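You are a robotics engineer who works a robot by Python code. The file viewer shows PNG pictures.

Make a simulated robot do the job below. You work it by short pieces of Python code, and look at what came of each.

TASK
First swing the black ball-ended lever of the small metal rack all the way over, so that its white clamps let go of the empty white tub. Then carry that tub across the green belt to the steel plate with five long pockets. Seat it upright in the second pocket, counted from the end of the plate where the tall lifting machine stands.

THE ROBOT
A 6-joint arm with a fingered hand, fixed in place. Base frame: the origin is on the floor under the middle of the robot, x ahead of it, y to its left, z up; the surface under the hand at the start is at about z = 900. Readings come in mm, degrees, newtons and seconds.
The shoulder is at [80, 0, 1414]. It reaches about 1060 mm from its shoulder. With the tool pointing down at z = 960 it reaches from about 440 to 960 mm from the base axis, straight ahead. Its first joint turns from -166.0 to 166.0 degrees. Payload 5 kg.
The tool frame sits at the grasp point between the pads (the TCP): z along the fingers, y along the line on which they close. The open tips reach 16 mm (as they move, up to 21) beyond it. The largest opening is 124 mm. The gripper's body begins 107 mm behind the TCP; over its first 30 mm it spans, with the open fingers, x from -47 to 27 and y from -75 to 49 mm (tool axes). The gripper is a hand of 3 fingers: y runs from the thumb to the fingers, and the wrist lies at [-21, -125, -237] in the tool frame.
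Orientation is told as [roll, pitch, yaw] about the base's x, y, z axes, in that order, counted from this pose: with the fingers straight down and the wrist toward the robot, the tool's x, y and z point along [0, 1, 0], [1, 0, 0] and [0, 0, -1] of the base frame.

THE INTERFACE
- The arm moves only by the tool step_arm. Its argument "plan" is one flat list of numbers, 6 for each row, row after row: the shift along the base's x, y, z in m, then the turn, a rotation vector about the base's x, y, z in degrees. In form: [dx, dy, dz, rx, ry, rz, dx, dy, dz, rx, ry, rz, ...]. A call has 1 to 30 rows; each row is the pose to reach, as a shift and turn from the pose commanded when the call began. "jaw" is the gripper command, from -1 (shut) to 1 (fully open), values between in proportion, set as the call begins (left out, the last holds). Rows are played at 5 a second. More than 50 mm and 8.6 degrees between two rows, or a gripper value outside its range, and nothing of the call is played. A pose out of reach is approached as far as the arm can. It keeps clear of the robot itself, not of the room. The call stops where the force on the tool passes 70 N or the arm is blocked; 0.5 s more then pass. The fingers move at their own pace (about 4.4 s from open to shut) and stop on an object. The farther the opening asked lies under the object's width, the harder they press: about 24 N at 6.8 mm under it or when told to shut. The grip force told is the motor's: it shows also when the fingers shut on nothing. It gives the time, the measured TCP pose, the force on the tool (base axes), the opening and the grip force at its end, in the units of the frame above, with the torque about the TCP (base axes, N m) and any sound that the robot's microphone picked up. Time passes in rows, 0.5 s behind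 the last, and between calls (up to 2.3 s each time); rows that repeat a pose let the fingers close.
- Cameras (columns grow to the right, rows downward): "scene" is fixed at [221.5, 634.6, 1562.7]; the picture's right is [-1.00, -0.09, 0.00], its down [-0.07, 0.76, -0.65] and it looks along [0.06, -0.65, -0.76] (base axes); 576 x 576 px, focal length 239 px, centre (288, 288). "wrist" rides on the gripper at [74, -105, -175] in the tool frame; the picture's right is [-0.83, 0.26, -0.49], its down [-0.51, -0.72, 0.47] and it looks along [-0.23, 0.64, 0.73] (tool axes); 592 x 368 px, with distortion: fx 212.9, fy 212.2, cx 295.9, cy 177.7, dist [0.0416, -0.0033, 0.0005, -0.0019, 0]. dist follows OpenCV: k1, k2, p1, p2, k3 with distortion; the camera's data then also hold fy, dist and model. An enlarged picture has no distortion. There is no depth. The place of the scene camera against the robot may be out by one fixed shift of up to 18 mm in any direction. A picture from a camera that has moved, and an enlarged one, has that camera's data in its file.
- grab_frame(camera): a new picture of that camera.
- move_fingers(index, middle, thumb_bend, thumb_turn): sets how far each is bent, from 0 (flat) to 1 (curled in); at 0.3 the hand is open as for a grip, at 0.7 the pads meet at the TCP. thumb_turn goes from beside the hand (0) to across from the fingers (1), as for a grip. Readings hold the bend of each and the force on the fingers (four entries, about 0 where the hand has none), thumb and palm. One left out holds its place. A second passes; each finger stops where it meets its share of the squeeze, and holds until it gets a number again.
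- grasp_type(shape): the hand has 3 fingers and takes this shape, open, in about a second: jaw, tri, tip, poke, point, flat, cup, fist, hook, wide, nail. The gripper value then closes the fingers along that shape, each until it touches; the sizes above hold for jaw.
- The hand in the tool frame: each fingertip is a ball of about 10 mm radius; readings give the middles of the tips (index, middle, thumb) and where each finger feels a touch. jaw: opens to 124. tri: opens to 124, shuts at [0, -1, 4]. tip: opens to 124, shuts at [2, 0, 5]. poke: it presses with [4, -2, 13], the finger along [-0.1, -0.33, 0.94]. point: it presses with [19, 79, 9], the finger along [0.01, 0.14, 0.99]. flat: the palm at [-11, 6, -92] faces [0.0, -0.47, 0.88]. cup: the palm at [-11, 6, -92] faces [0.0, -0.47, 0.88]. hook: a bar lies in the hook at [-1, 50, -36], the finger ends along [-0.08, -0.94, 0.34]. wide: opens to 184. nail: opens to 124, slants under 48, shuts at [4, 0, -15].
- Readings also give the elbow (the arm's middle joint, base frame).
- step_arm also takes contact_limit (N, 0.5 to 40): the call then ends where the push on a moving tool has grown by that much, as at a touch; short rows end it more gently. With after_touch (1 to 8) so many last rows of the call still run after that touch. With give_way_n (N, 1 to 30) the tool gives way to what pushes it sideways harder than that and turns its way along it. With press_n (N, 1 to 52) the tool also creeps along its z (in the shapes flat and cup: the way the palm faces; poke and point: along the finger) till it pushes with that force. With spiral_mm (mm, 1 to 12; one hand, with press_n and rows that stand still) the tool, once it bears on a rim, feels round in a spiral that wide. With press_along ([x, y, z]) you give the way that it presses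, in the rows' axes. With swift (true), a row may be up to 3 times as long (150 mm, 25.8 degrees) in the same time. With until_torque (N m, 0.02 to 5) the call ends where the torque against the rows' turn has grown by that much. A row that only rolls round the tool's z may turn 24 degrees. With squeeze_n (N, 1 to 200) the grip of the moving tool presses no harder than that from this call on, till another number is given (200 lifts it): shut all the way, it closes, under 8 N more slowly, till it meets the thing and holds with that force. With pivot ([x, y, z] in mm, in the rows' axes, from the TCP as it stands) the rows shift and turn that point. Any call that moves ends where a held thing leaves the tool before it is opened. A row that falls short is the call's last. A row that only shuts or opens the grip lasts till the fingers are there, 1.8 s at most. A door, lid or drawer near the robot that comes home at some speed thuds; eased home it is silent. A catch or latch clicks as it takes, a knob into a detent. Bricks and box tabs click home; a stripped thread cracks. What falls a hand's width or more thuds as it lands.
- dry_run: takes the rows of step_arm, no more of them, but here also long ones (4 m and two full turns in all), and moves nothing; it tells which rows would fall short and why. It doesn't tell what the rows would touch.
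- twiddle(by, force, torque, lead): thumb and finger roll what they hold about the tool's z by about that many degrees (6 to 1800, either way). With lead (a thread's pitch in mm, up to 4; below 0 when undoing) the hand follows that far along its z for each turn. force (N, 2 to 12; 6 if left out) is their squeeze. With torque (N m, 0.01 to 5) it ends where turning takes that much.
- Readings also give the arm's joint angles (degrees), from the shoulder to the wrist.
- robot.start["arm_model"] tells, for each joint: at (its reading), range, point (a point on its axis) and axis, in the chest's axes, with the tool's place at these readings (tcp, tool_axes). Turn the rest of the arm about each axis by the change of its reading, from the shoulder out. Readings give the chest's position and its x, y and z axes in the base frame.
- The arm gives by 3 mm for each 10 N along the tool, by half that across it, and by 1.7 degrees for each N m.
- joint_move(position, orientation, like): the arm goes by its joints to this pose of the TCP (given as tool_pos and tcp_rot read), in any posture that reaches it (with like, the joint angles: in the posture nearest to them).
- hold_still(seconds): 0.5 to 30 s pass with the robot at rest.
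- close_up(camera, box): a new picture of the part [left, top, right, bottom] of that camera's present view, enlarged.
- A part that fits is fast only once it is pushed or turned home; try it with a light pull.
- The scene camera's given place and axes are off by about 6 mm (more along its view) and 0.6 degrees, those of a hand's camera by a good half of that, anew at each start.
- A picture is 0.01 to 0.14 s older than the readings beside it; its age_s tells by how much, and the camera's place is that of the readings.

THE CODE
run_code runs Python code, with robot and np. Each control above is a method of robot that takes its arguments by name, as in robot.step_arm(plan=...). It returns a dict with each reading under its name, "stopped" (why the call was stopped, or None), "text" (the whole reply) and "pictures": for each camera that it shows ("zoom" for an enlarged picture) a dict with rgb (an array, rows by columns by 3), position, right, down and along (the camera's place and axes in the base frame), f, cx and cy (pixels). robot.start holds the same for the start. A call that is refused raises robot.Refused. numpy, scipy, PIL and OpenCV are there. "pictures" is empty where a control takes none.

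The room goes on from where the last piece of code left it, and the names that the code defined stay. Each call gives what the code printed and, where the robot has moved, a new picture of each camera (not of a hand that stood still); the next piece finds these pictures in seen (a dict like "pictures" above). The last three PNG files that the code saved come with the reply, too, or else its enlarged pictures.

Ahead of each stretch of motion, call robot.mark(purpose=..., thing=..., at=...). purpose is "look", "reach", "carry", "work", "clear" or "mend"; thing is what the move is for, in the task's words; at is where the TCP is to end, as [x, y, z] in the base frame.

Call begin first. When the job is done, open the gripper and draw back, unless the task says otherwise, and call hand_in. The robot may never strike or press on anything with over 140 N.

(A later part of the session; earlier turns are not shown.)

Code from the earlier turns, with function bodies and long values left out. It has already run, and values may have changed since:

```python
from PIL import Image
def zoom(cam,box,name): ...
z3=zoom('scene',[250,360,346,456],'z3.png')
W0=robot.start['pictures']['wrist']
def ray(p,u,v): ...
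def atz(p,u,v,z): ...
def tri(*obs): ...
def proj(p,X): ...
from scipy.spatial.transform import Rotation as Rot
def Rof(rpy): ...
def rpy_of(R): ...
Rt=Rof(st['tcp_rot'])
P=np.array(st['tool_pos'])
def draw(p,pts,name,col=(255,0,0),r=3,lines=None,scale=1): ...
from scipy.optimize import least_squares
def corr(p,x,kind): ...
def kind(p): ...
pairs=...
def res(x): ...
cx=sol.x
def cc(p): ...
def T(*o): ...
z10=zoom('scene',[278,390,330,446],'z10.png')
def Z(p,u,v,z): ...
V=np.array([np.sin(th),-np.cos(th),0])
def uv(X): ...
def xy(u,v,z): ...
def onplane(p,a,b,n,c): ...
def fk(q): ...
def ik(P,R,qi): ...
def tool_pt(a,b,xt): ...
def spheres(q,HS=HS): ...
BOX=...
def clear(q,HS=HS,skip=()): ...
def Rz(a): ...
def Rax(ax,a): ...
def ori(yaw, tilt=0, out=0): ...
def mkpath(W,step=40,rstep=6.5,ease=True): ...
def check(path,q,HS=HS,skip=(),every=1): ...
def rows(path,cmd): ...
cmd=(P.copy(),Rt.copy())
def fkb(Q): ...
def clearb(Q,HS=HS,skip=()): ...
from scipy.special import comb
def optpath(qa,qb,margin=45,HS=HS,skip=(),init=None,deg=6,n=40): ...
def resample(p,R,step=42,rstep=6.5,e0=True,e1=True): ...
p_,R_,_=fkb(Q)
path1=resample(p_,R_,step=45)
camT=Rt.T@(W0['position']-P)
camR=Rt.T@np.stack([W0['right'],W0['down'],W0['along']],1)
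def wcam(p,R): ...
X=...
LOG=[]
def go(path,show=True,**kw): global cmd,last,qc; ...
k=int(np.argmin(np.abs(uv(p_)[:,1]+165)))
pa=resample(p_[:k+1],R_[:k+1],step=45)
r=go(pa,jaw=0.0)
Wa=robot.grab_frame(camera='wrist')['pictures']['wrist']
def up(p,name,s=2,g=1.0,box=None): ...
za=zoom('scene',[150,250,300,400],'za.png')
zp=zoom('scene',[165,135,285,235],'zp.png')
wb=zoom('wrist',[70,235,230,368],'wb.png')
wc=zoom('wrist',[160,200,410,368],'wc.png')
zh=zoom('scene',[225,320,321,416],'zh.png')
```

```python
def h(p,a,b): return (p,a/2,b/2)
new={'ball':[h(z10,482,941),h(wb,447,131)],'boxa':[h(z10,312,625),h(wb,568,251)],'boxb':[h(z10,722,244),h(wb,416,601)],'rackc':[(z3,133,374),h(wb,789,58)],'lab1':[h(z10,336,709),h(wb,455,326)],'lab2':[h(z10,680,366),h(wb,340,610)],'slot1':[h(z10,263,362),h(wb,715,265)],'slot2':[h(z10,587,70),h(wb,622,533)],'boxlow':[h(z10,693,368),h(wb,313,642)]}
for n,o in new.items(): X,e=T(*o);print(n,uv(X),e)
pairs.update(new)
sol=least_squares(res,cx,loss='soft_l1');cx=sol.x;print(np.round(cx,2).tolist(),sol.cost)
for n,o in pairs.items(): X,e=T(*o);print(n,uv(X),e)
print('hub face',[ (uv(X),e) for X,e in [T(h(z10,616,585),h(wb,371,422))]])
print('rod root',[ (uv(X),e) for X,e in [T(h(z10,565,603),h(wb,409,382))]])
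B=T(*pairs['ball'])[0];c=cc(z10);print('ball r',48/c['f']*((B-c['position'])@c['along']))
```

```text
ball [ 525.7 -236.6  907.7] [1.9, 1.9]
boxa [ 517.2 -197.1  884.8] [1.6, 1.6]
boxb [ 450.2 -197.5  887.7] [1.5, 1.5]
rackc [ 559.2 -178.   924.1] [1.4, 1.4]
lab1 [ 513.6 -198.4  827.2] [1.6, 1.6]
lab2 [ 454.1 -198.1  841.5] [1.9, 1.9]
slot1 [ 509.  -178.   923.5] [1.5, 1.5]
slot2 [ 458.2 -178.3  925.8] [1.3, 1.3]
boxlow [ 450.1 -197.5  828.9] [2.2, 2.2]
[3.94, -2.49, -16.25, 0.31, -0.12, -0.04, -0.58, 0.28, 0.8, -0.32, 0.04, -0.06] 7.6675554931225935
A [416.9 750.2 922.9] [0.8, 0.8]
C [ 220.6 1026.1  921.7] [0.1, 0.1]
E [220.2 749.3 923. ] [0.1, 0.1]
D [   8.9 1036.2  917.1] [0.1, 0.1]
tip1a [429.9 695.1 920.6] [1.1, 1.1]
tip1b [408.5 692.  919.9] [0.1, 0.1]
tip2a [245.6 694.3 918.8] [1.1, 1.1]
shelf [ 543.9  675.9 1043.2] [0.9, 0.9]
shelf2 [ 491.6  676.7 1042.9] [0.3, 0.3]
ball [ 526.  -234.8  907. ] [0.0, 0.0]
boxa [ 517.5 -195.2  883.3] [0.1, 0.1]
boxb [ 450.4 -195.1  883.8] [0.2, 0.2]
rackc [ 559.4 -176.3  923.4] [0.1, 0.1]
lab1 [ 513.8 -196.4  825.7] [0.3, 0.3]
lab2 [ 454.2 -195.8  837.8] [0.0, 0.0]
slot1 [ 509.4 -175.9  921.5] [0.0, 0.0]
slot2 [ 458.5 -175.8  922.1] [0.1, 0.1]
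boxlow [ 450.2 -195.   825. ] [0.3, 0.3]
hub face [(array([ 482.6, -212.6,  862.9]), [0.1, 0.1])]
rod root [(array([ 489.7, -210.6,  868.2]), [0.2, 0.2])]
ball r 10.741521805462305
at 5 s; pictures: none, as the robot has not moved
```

```python
def circ(u,v,z,r): t=np.linspace(0,2*np.pi,40);return [xy(u+r*np.cos(a),v,z+r*np.sin(a)) for a in t]
def rrect(u,v,z,w,l,r,ang=0):
    o=[]
    for k,(su,sv) in enumerate([(1,1),(-1,1),(-1,-1),(1,-1)]):
        for a in np.linspace(k*np.pi/2,(k+1)*np.pi/2,8):
            o.append(xy(su*(w/2-r)+r*np.cos(a),sv*(l/2-r)+r*np.sin(a),0))
    o=np.array(o+o[:1])@Rz(ang).T+xy(u,v,z)
    return o
L=[circ(483.8,-195.3,861,11),circ(483.8,-212.5,861,11)]
draw(cc(wb),None,'a.png',lines=L,scale=2);draw(cc(z10),None,'b.png',lines=L,scale=2)
for z in [1020,1030,1040,1045]:
    print(z,'wrist inner +u',uv(Z(wc,560/2,140/2,z)),'outer',uv(Z(wc,570/2,128/2,z)),uv(Z(wc,930/2,327/2,z)),'inner -v',uv(Z(wc,350/2,340/2,z)),'outer +v',uv(Z(wc,1050/2,590/2,z)))
    print('   scene inner +u',uv(Z(zh,100/2,410/2,z)),'outer',uv(Z(zh,70/2,460/2,z)),'inner -v',uv(Z(zh,760/2,850/2,z)),'outer +v',uv(Z(za,260,137,z)),'outer -u',uv(Z(za,480,214,z)),'outer -v',uv(Z(zh,800/2,885/2,z)))
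```

```text
1020 wrist inner +u [ 576.7  -91.3 1020. ] outer [ 583.4  -86.7 1020. ] [ 585.5  163.5 1020. ] inner -v [ 493.1 -158.8 1020. ] outer +v [ 486.8  223.7 1020. ]
   scene inner +u [ 551.9  -23.3 1020. ] outer [ 561.6  -28.5 1020. ] inner -v [ 504.4 -168.4 1020. ] outer +v [ 477.6  188.7 1020. ] outer -u [ 392.2   25.9 1020. ] outer -v [ 502.7 -177.4 1020. ]
1030 wrist inner +u [ 568.1 -101.2 1030. ] outer [ 574.5  -96.8 1030. ] [ 576.6  141.3 1030. ] inner -v [ 488.6 -165.3 1030. ] outer +v [ 482.6  198.5 1030. ]
   scene inner +u [ 552.9  -28.4 1030. ] outer [ 562.5  -33.5 1030. ] inner -v [ 506.3 -170.7 1030. ] outer +v [ 480.   179.5 1030. ] outer -u [ 396.2   19.8 1030. ] outer -v [ 504.7 -179.5 1030. ]
1040 wrist inner +u [ 559.6 -111.  1040. ] outer [ 565.7 -106.8 1040. ] [ 567.6  119.1 1040. ] inner -v [ 484.2 -171.9 1040. ] outer +v [ 478.5  173.4 1040. ]
   scene inner +u [ 553.9  -33.5 1040. ] outer [ 563.3  -38.5 1040. ] inner -v [ 508.2 -173.1 1040. ] outer +v [ 482.4  170.4 1040. ] outer -u [ 400.2   13.8 1040. ] outer -v [ 506.6 -181.7 1040. ]
1045 wrist inner +u [ 555.4 -115.9 1045. ] outer [ 561.2 -111.9 1045. ] [ 563.1  108.  1045. ] inner -v [ 482.  -175.2 1045. ] outer +v [ 476.4  160.9 1045. ]
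   scene inner +u [ 554.4  -36.1 1045. ] outer [ 563.7  -41.  1045. ] inner -v [ 509.2 -174.3 1045. ] outer +v [ 483.6  165.9 1045. ] outer -u [ 402.2   10.8 1045. ] outer -v [ 507.6 -182.8 1045. ]
at 5 s; pictures: a.png, b.png
```

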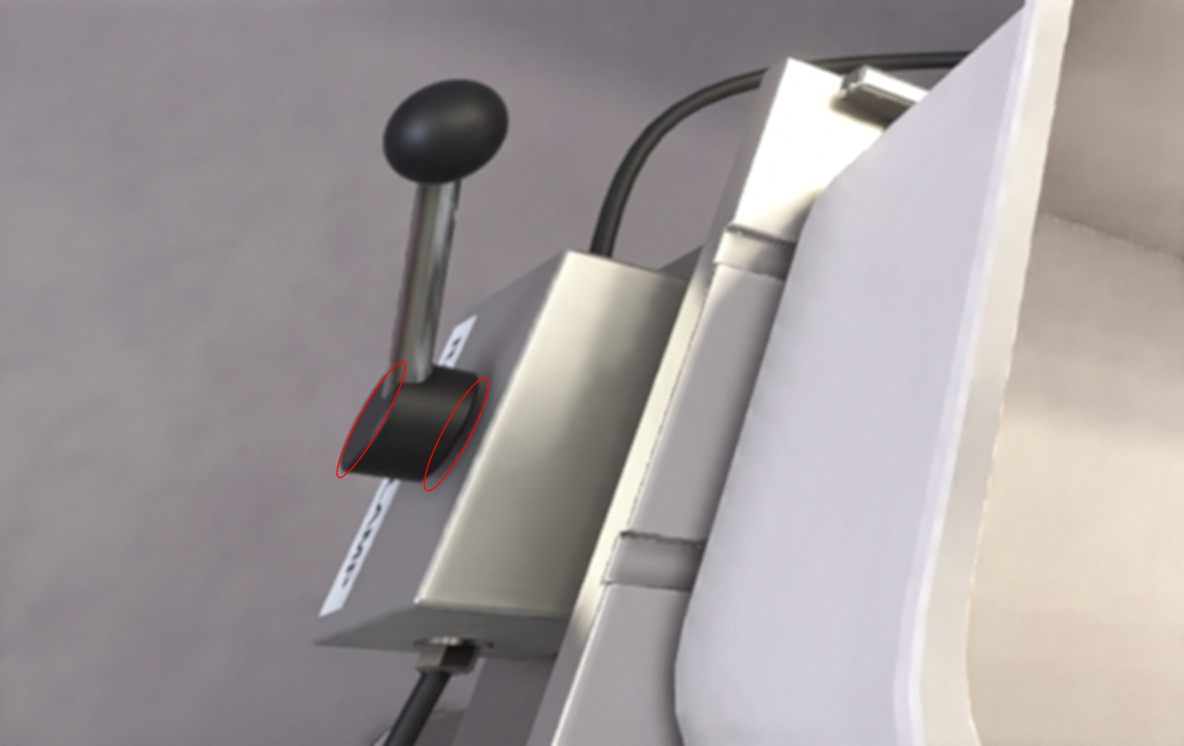

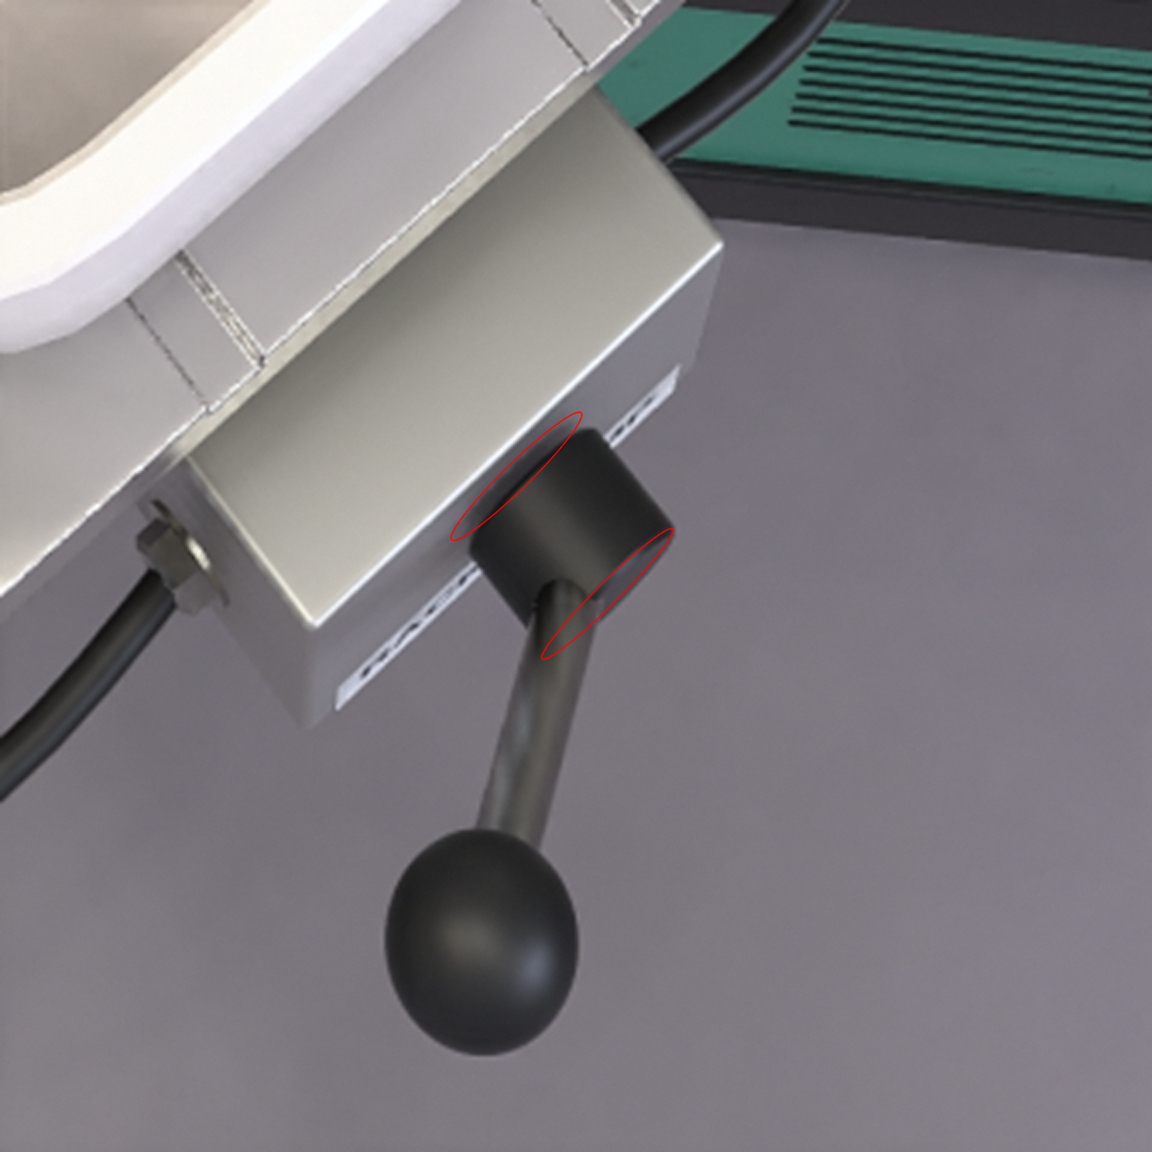

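```python
BOX['board']=([368,-58,900],[401,165,1172]);BOX['tub']=([400,-183,900],[564,169,1043]);BOX['cylL']=([275,-25,945],[385,25,1012]);BOX['hoseL']=([275,-195,800],[450,0,900]);BOX['hoseL2']=([270,-90,880],[330,0,1005])
HUB=np.array([483.8,860.5]);ball=uv(T(*pairs['ball'])[0]);RL=np.hypot(ball[0]-HUB[0],ball[2]-HUB[1]);a0=np.degrees(np.arctan2(ball[0]-HUB[0],ball[2]-HUB[1]));print(RL,a0)
boff=np.array([-3.5,1.5,2.0])
def lever_pose(a):
    R=Rax(V,0)@ori(44.6,18,-4+(a0-a)*0.18)
    return xy(HUB[0]+RL*np.sin(np.radians(a)),ball[1],HUB[1]+RL*np.cos(np.radians(a)))-R@boff,R
def bez(Ps,Ra,Rb,n=80,rend=1.0,rstart=0.0):
    from scipy.spatial.transform import Slerp
    t=np.linspace(0,1,n);d=len(Ps)-1
    p=np.stack([comb(d,k)*t**k*(1-t)**(d-k) for k in range(d+1)],1)@np.array(Ps)
    s=np.clip((t-rstart)/(rend-rstart),0,1);s=s*s*(3-2*s)
    return p,Slerp([0,1],Rot.from_matrix([Ra,Rb]))(s).as_matrix()
pg,Rg=lever_pose(a0)
pb=resample(*bez([cmd[0],xy(530,-275,1115),pg-Rg[:,2]*130,pg],cmd[1],Rg,rend=.85),step=28)
check(pb,qc)
q=check([lever_pose(a) for a in np.linspace(a0,-50,6)],qc)
d=robot.dry_run(plan=rows(pb,cmd));print(d['text'])
assert 'every row is in reach' in d['text']
robot.mark(purpose='reach',thing='black ball-ended lever',at=pg.tolist())
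r=go(pb)
wd=zoom('wrist',[200,130,380,300],'wd.png');up(wd,'wd.png',g=0.7)
zd=zoom('scene',[250,380,346,476],'zd.png');up(zd,'zd.png',g=0.7)
```

```text
62.76778012891903 42.221883865547845
0 [ 522.7 -164.2 1113. ] [ -89.3   18.4  126.2  -52.8 -108.2   15.2] 0.0 (39, 'tub', '(0, -72, 2)')
1 [ 524.  -182.7 1111.7] [ -90.7   19.8  123.7  -53.3 -108.6   16.4] 0.0 (39, 'tub', '(0, -72, 2)')
2 [ 526.  -209.8 1105.7] [ -92.3   22.1  119.6  -52.7 -109.4   18. ] 0.0 (39, 'hoseL2', 'upper1.0')
3 [ 527.9 -234.1 1092.4] [ -92.9   24.1  115.2  -50.4 -110.4   19.2] 0.0 (37, 'hoseL2', 'upper1.0')
4 [ 529.3 -251.5 1070.9] [ -92.6   25.2  111.   -46.6 -111.    20.1] 0.0 (35, 'hoseL2', 'upper1.0')
5 [ 529.9 -259.9 1044.4] [ -91.8   25.2  107.6  -42.6 -110.8   20.9] 0.0 (33, 'hoseL2', 'upper1.0')
6 [ 529.8 -261.5 1016.6] [ -90.9   24.2  105.1  -39.4 -109.6   21.8] 0.0 (32, 'hoseL2', 'upper1.0')
7 [ 529.1 -259.   988.9] [ -90.2   22.6  103.3  -37.2 -107.6   23. ] 0.0 (33, 'hoseL2', 'upper1.0')
8 [ 527.9 -253.8  961.5] [ -89.6   20.5  102.   -36.1 -105.    24.5] 0.0 (35, 'hoseL2', 'fore0.2')
9 [ 526.4 -246.9  934.5] [ -89.2   18.2  100.9  -35.4 -102.    26.3] 0.0 (31, 'hoseL2', 'fore0.2')
10 [ 525.3 -241.6  916.7] [ -88.9   16.8  100.1  -35.1 -100.    27.4] 0.0 (28, 'hoseL2', 'fore0.2')
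11 [ 524.6 -238.8  907.9] [-88.7  16.   99.7 -34.9 -99.   27.9] 0.0 (25, 'hoseL2', 'fore0.2')
0 [ 524.6 -238.8  907.9] [-88.7  16.   99.7 -34.9 -99.   27.9] 0.0 (25, 'hoseL2', 'fore0.2')
1 [ 507.6 -238.7  918.8] [-91.1  13.2 104.4 -37.5 -98.9  28.3] 0.0 (31, 'tub', '(-16, 72, 5)')
2 [ 488.  -238.7  923.7] [-93.9  10.1 108.4 -40.2 -98.2  29.5] 0.0 (29, 'tub', '(-16, 72, 5)')
3 [ 467.9 -238.7  922.3] [-97.1   6.6 111.2 -43.1 -96.7  31.7] 0.0 (30, 'tub', '(-16, 72, 5)')
4 [ 449.1 -238.6  914.6] [-100.3    3.1  112.8  -46.   -94.6   35. ] 0.0 (28, 'hoseL', '(0, -72, 2)')
5 [ 433.8 -238.6  901.3] [-103.4   -0.2  112.9  -49.1  -91.8   39.1] 0.0 (27, 'hoseL', '(0, -72, 2)')
every row is in reach
fingertips at the last pose, as now bent (base frame): [[231.0, 571.0, 899.0], [247.0, 554.0, 906.0], [176.0, 509.0, 909.0]]
clock: 7.9
tool_pos: [206.9, 540.1, 909.0]
tcp_rot: [-18.2, 4.0, 43.3]
contact_force: [0.2, 0.0, 0.6]
torque: [0.0, 0.03, 0.0]
gripper_width: 61.4
grasp_force: 0.0
shape: jaw
bend: [0.5, 0.5, 0.5, 1.0]
finger forces: [0.0, 0.1, 0.0, 0.1, 0.0, 0.0]
fingertips: [[8.0, 42.2, 5.2], [-16.3, 39.7, 4.5], [0.4, -42.3, 3.4]]
joint angles: [-88.9, 16.4, 0.0, 99.0, -34.8, -99.0, 28.1]
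elbow: [84.5, 155.1, 1027.6]
joints allow a turn about the tool's z of: [40.0, -110.0]
chest position: [-1.4, 1.1, 1411.6]
chest axes: [[1.0, 0.0, 0.0], [0.0, 1.0, -0.0001], [0.0, 0.0001, 1.0]]
uv [ 526.6 -239.3  909. ] cmd [ 524.6 -238.8  907.9] [-18.    3.8  43.4] F uv [0.1 0.1 0.6]
wd.png (373, 592, 3) {'position': array([  50.2,  563.9, 1058.6]), 'right': array([ 0.7, -0.2,  0.7]), 'down': array([-0.1, -1. , -0.2]), 'along': array([ 0.7,  0.1, -0.7]), 'f': 470.9, 'cx': 308.2, 'cy': 105.5, 'age_s': 0.112}
zd.png (576, 576, 3) {'position': array([ 221.5,  634.6, 1562.7]), 'right': array([-1. , -0.1,  0. ]), 'down': array([-0.1,  0.8, -0.6]), 'along': array([ 0.1, -0.6, -0.8]), 'f': 1432.6, 'cx': 228.0, 'cy': -552.0, 'age_s': 0.128}
at 8 s; pictures: scene, wrist, wd.png, zd.png
```

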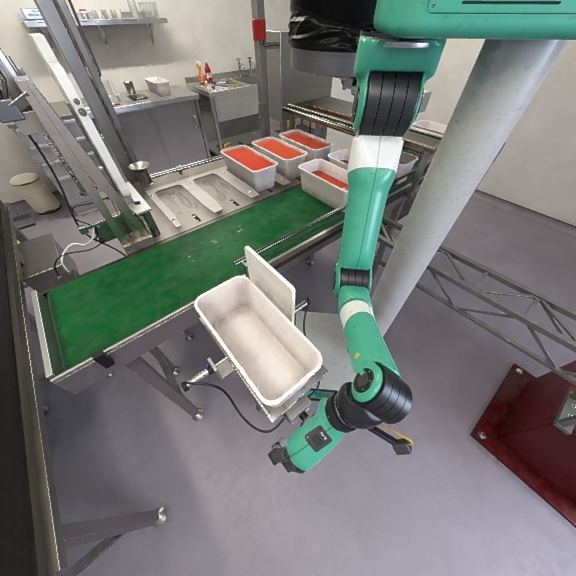

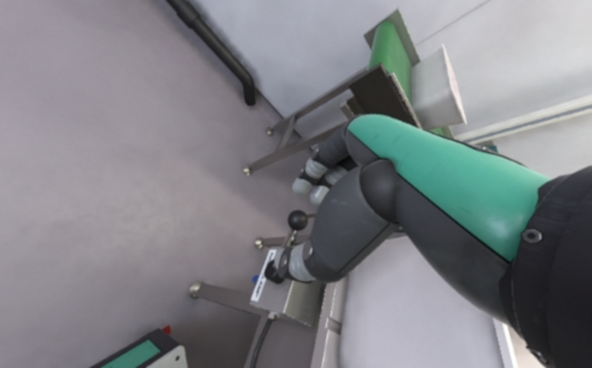

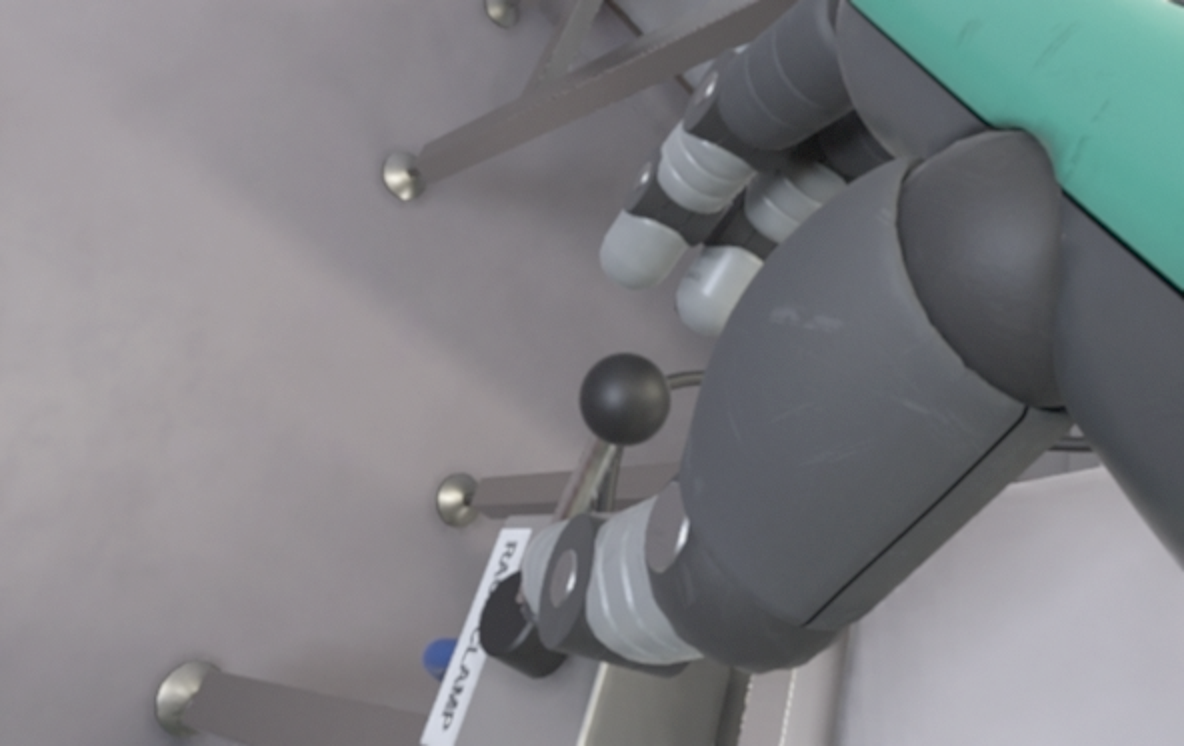

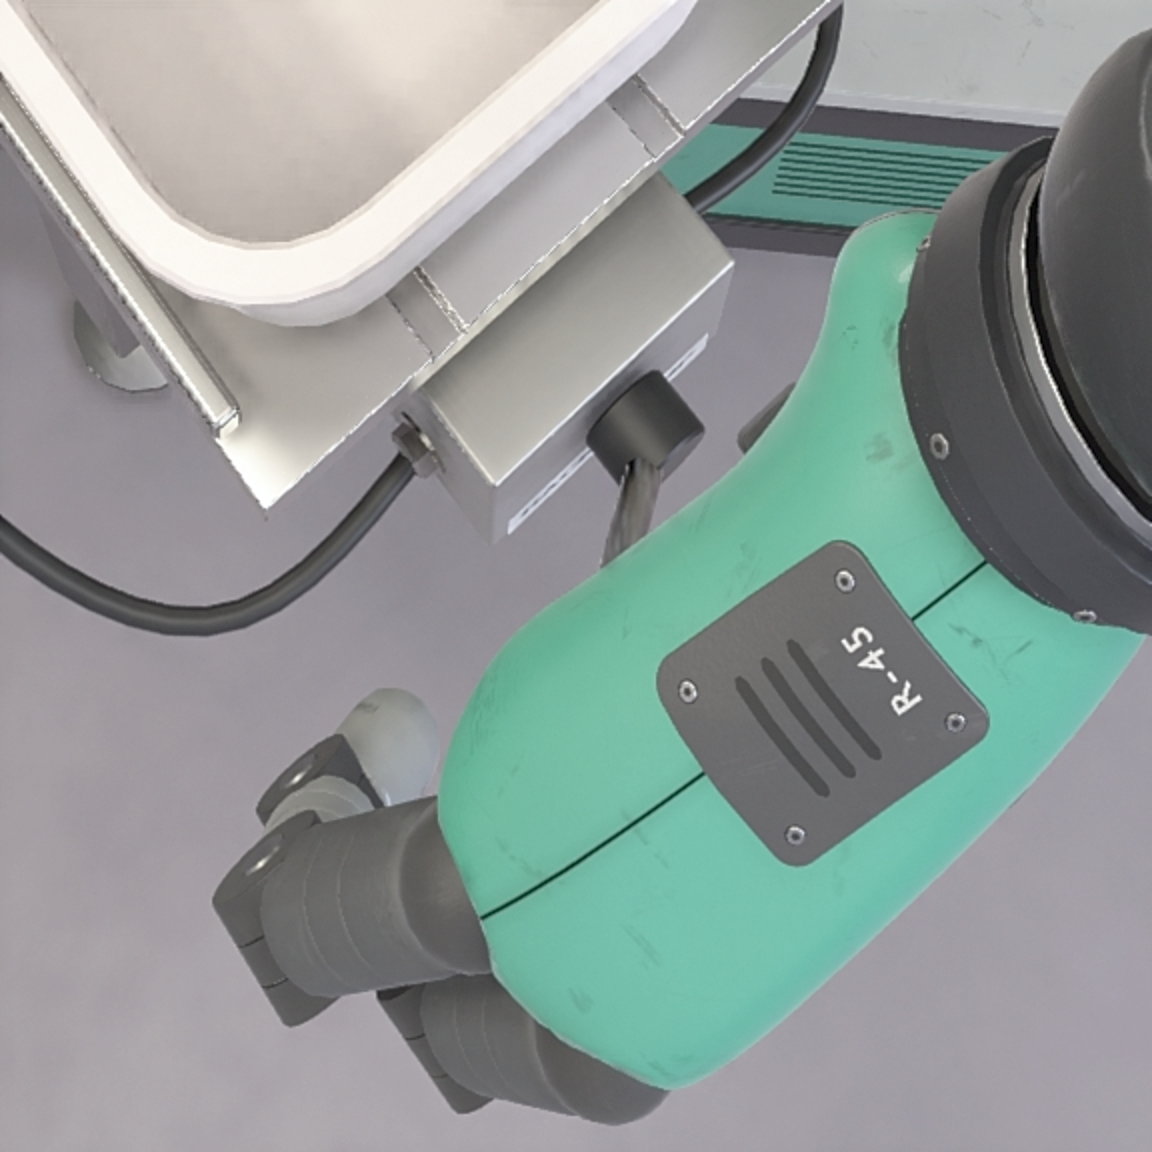

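```python
Rn=Rof(last['tcp_rot']);Pn=np.array(last['tool_pos'])
tp=np.array(last['fingertips'])@Rn.T+Pn
print(proj(cc(zd),tp)*2,proj(cc(wd),tp)*2,proj(cc(wd),xy(*ball))*2)
pairs['ball'].append(h(wd,624.5,398))
X,e=T(*pairs['ball']);print(uv(X),e,Rn.T@(X-Pn))
print(Rn.T@(wd['position']-Pn),camT)
print(robot.grab_frame(camera='wrist')['text'])
```

```text
[[454.  889.1]
 [387.3 760.5]
 [770.3 532. ]] [[641.7 243.7]
 [717.4 296.2]
 [573.5 573.3]] [[641.9 403.6]]
[ 526.8 -234.8  902.5] [1.4, 1.2, 1.4] [-2.2  0.8  7.5]
[  74.1 -107.9 -174.3] [  74.1 -104.8 -175.6]
taken
at 8 s; pictures: none, as the robot has not moved
```

```python
pairs['lab1'].append(h(wd,501,529));pairs['hubf']=[h(z10,616,585),h(wb,371,422)]
sol=least_squares(res,cx,loss='soft_l1');cx=sol.x;print(np.round(cx,2).tolist(),sol.cost)
for n in ['ball','boxa','boxb','rackc','lab1','hubf','A','C','E','D']: X,e=T(*pairs[n]);print(n,uv(X),e)
nb=uv(T(*pairs['ball'])[0]);print(cmd[1].T@(xy(*nb)-cmd[0]))
sh=nb-ball;ball=nb;HUB=HUB+sh[[0,2]];print(sh,HUB)
pg,Rg=lever_pose(a0)
print(uv(pg-cmd[0]))
r=go([(pg,Rg)]*8,jaw=-1,squeeze_n=14)
wd=zoom('wrist',[200,130,380,300],'wd.png');up(wd,'wd.png',g=0.7)
```

```text
[7.79, -1.47, -11.02, 0.48, 0.12, -0.21, 0.15, -0.47, -0.46, -0.49, -0.15, 0.15] 9.138777953853566
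ball [ 527.5 -235.4  901.2] [0.1, 0.1, 0.1]
boxa [ 518.6 -195.3  877.2] [0.1, 0.1]
boxb [ 450.2 -195.3  877.3] [0.1, 0.1]
rackc [ 561.2 -175.8  918.2] [0.1, 0.1]
lab1 [ 514.6 -196.7  818.2] [0.2, 0.5, 0.4]
hubf [ 483.1 -213.2  856.2] [0.0, 0.0]
A [416.7 748.5 923. ] [0.9, 0.9]
C [ 219.6 1023.9  920.7] [0.1, 0.1]
E [219.9 747.  923.4] [0.1, 0.1]
D [   8.1 1032.8  916.4] [0.1, 0.1]
[-1.1  3.4  7.2]
[ 1.5 -0.7 -5.8] [485.3 854.7]
[ 1.5 -0.7 -5.8]
clock: 10.0
tool_pos: [206.2, 540.1, 903.4]
tcp_rot: [-18.1, 4.0, 43.3]
contact_force: [0.4, -0.4, 0.0]
mean force: [0.0, 0.23, -0.23]
torque: [-0.02, 0.02, -0.01]
gripper_width: 11.0
grasp_force: 4.6
shape: jaw
bend: [0.67, 0.67, 0.65, 1.0]
finger forces: [1.2, 1.2, 0.0, 0.0, 1.5, 0.0]
fingertips: [[8.4, 13.5, 5.0], [-14.9, 13.1, 5.0], [0.1, -20.2, 3.5]]
touch: [[2.9, 8.3, 2.9], [-10.0, 7.4, 3.5], [-1.0, -11.4, 0.4]]
joint angles: [-88.8, 16.3, 0.0, 98.3, -34.7, -98.2, 28.5]
elbow: [82.7, 154.8, 1022.5]
joints allow a turn about the tool's z of: [40.0, -110.0]
chest position: [-1.4, 1.1, 1411.6]
chest axes: [[1.0, 0.0, 0.0], [0.0, 1.0, -0.0001], [0.0, 0.0001, 1.0]]
uv [ 526.1 -239.8  903.4] cmd [ 526.1 -239.4  902.1] [-18.    3.8  43.4] F uv [0.  0.6 0. ]
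wd.png (373, 592, 3) {'position': array([  51. ,  565.1, 1051.5]), 'right': array([ 0.7, -0.2,  0.7]), 'down': array([-0.1, -1. , -0.2]), 'along': array([ 0.7,  0.1, -0.7]), 'f': 470.9, 'cx': 308.2, 'cy': 105.5, 'age_s': 0.107}
at 10 s; pictures: scene, wrist, wd.png
```

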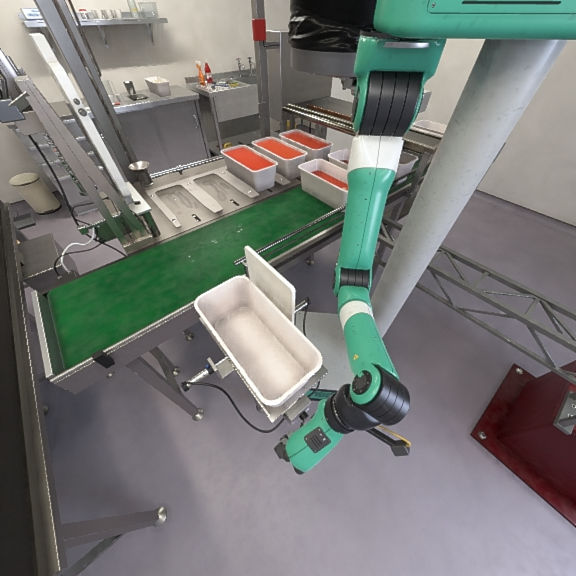

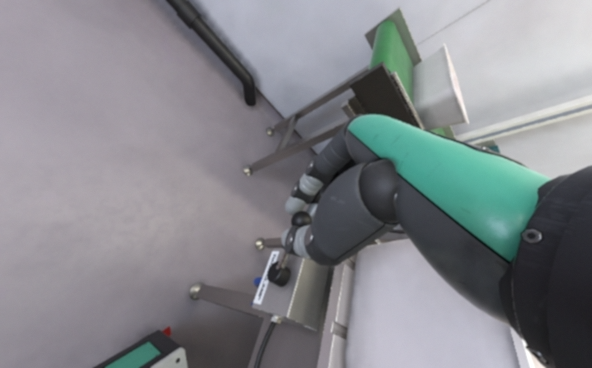

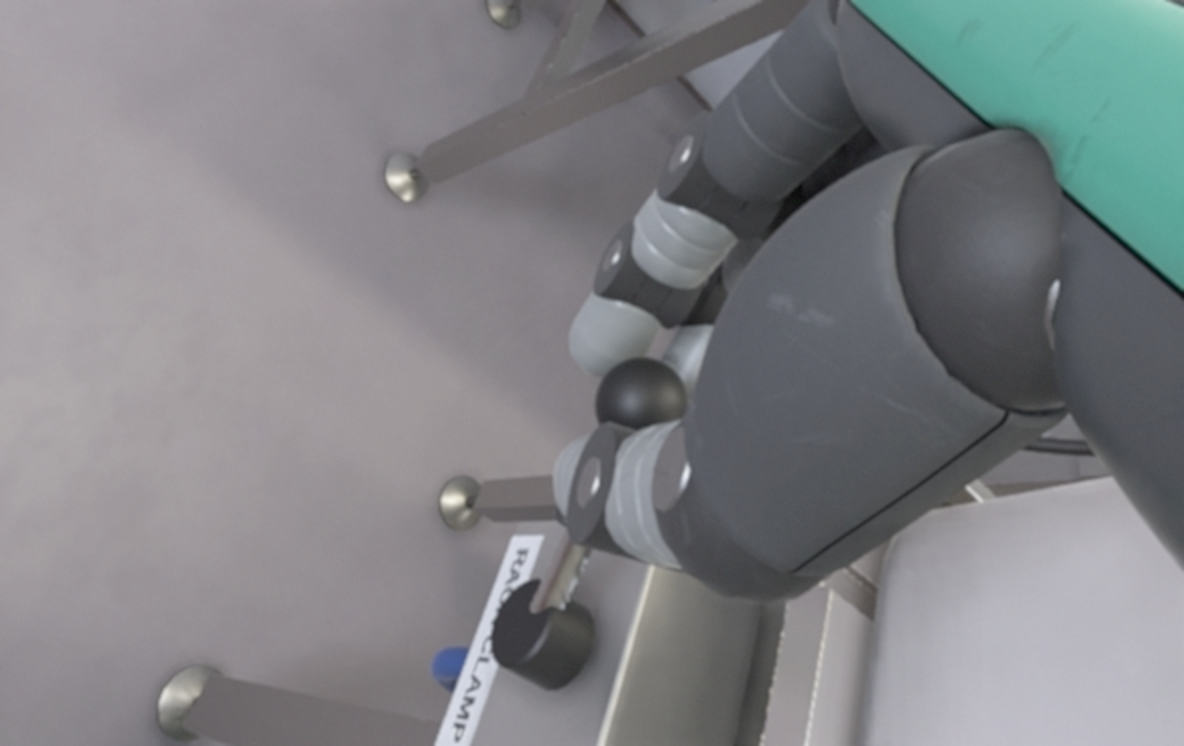

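```python
boff=np.array([-3.3,-0.7,0.5]);ball=uv(cmd[0]+cmd[1]@boff);HUB=np.array([484.3,856.])
RL=np.hypot(ball[0]-HUB[0],ball[2]-HUB[1]);a0=np.degrees(np.arctan2(ball[0]-HUB[0],ball[2]-HUB[1]));print(ball,RL,a0)
arc=[lever_pose(a) for a in np.linspace(a0,-47,22)[1:]]
robot.mark(purpose='work',thing='black ball-ended lever',at=arc[-1][0].tolist())
r=go(arc,contact_limit=16)
wd=zoom('wrist',[200,130,380,300],'wd.png');up(wd,'wd.png',g=0.7)
z1b=zoom('scene',[160,230,370,450],'z1b.png');up(z1b,'z1b.png')
```

```text
[ 525.4 -236.1  902.7] 62.201084100521854 41.33132454260094
clock: 14.5
tool_pos: [148.2, 481.1, 899.2]
tcp_rot: [-19.0, -11.9, 48.2]
contact_force: [8.5, 2.7, -2.9]
torque: [-0.03, -0.41, -0.15]
gripper_width: 6.1
grasp_force: 13.7
shape: jaw
bend: [0.69, 0.69, 0.67, 1.0]
finger forces: [11.3, 19.0, 0.0, 0.1, 12.9, 0.1]
fingertips: [[8.1, 10.0, 5.1], [-16.1, 11.3, 3.8], [1.6, -14.2, 3.5]]
touch: [[4.6, 7.2, -1.1], [-10.9, 9.3, 13.4], [-1.6, -8.0, 0.3]]
joint angles: [-102.6, 0.9, 0.0, 111.1, -49.2, -91.4, 39.1]
elbow: [70.0, 44.3, 998.8]
joints allow a turn about the tool's z of: [40.0, -110.0]
chest position: [-1.2, 1.1, 1411.6]
chest axes: [[1.0, 0.0, -0.0002], [0.0, 1.0, -0.0001], [0.0002, 0.0001, 1.0]]
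uv [ 443.3 -238.5  899.2] cmd [ 439.4 -239.5  898. ] [-18.4 -11.3  48.3] F uv [ 7.9  4.  -2.9]
wd.png (373, 592, 3) {'position': array([ -34.3,  465.8, 1014.6]), 'right': array([ 0.5, -0.3,  0.8]), 'down': array([ 0. , -0.9, -0.4]), 'along': array([ 0.8,  0.3, -0.5]), 'f': 470.9, 'cx': 308.2, 'cy': 105.5, 'age_s': 0.126}
z1b.png (576, 576, 3) {'position': array([ 221.5,  634.6, 1562.7]), 'right': array([-1. , -0.1,  0. ]), 'down': array([-0.1,  0.8, -0.6]), 'along': array([ 0.1, -0.6, -0.8]), 'f': 625.1, 'cx': 348.2, 'cy': 151.9, 'age_s': 0.108}
at 15 s; pictures: scene, wrist, wd.png, z1b.png
```

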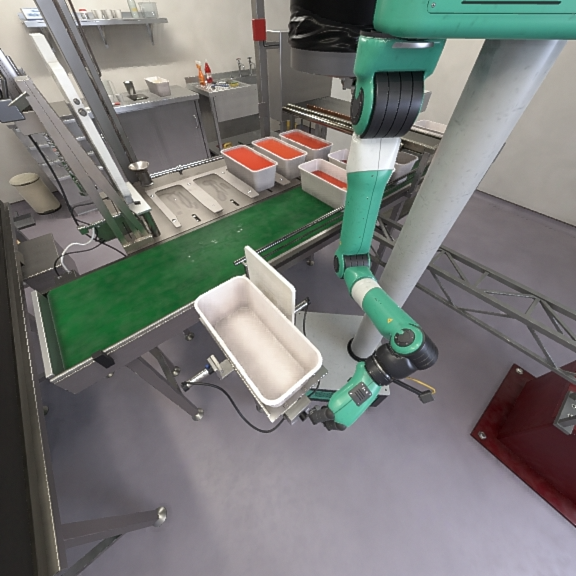

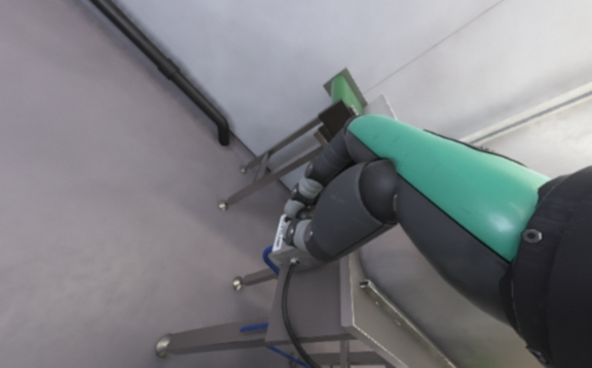

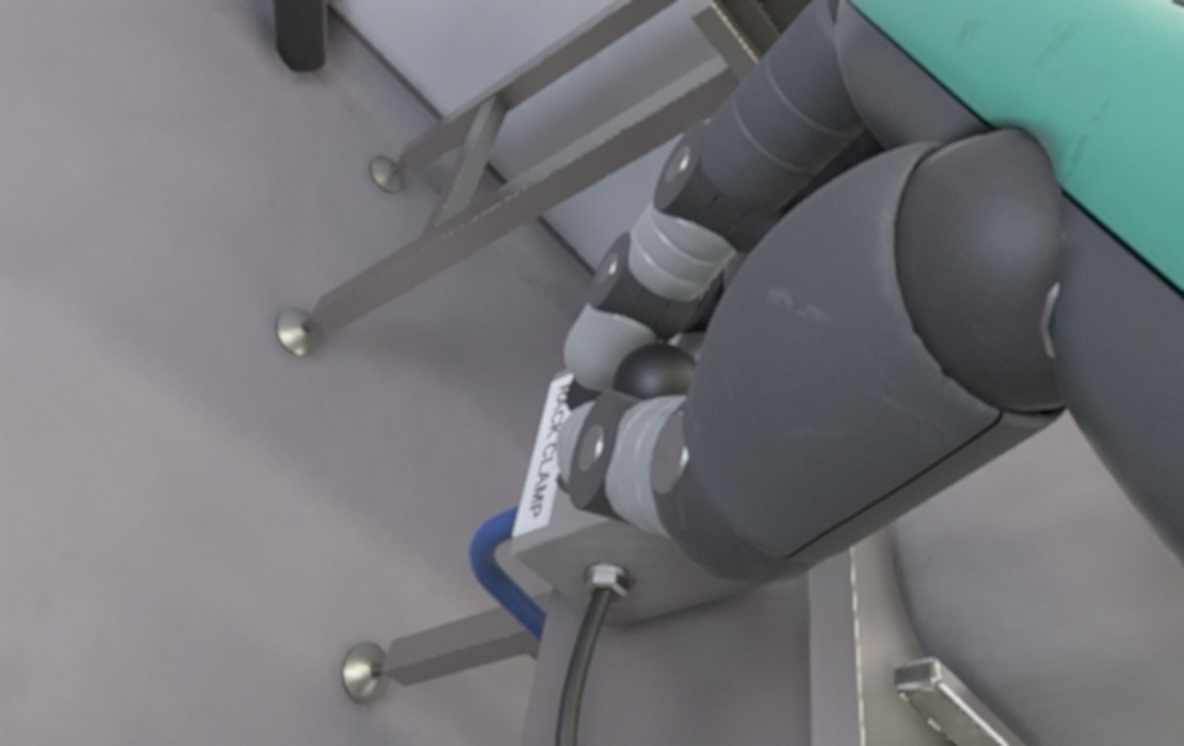

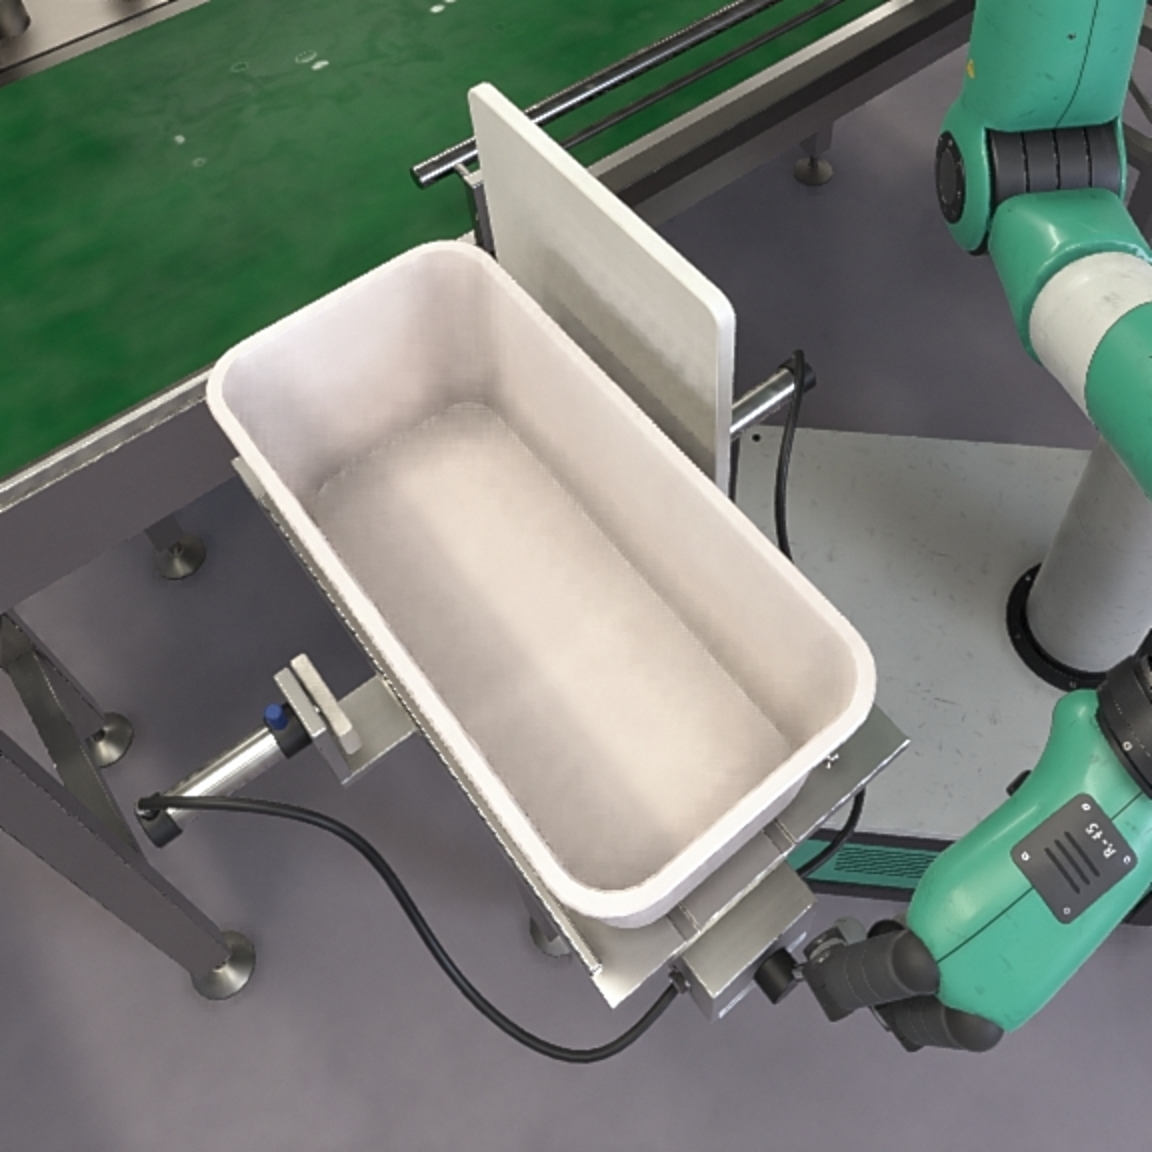

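```python
r=robot.grab_frame(camera='wrist')
we=zoom('wrist',[262,185,342,255],'we.png')
L=[]
for a in [-35,-41,-47]:
    c=xy(HUB[0]+RL*np.sin(np.radians(a)),ball[1],HUB[1]+RL*np.cos(np.radians(a)))
    print(a,proj(cc(we),c)*2,Rof(last['tcp_rot']).T@(c-last['tool_pos']))
up(we,'we.png',g=0.6)
ze=zoom('scene',[280,385,330,435],'ze.png');up(ze,'ze.png',g=0.6)
zf=zoom('scene',[230,235,326,331],'zf.png');up(zf,'zf.png',g=1.2)
```

```text
we.png (373, 592, 3) {'position': array([ -34.3,  465.8, 1014.6]), 'right': array([ 0.5, -0.3,  0.8]), 'down': array([ 0. , -0.9, -0.4]), 'along': array([ 0.8,  0.3, -0.5]), 'f': 1139.2, 'cx': 263.2, 'cy': -39.4, 'age_s': 0.126}
-35 [[653.4 301.1]] [-4.7  6.6 -5.3]
-41 [[613.6 356.7]] [-3.4  0.8 -2.7]
-47 [[569.2 411.4]] [-2.  -4.7  0.5]
ze.png (576, 576, 3) {'position': array([ 221.5,  634.6, 1562.7]), 'right': array([-1. , -0.1,  0. ]), 'down': array([-0.1,  0.8, -0.6]), 'along': array([ 0.1, -0.6, -0.8]), 'f': 2750.6, 'cx': 92.2, 'cy': -1117.4, 'age_s': 0.108}
zf.png (576, 576, 3) {'position': array([ 221.5,  634.6, 1562.7]), 'right': array([-1. , -0.1,  0. ]), 'down': array([-0.1,  0.8, -0.6]), 'along': array([ 0.1, -0.6, -0.8]), 'f': 1432.6, 'cx': 348.0, 'cy': 318.0, 'age_s': 0.108}
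at 15 s; pictures: we.png, ze.png, zf.png
```

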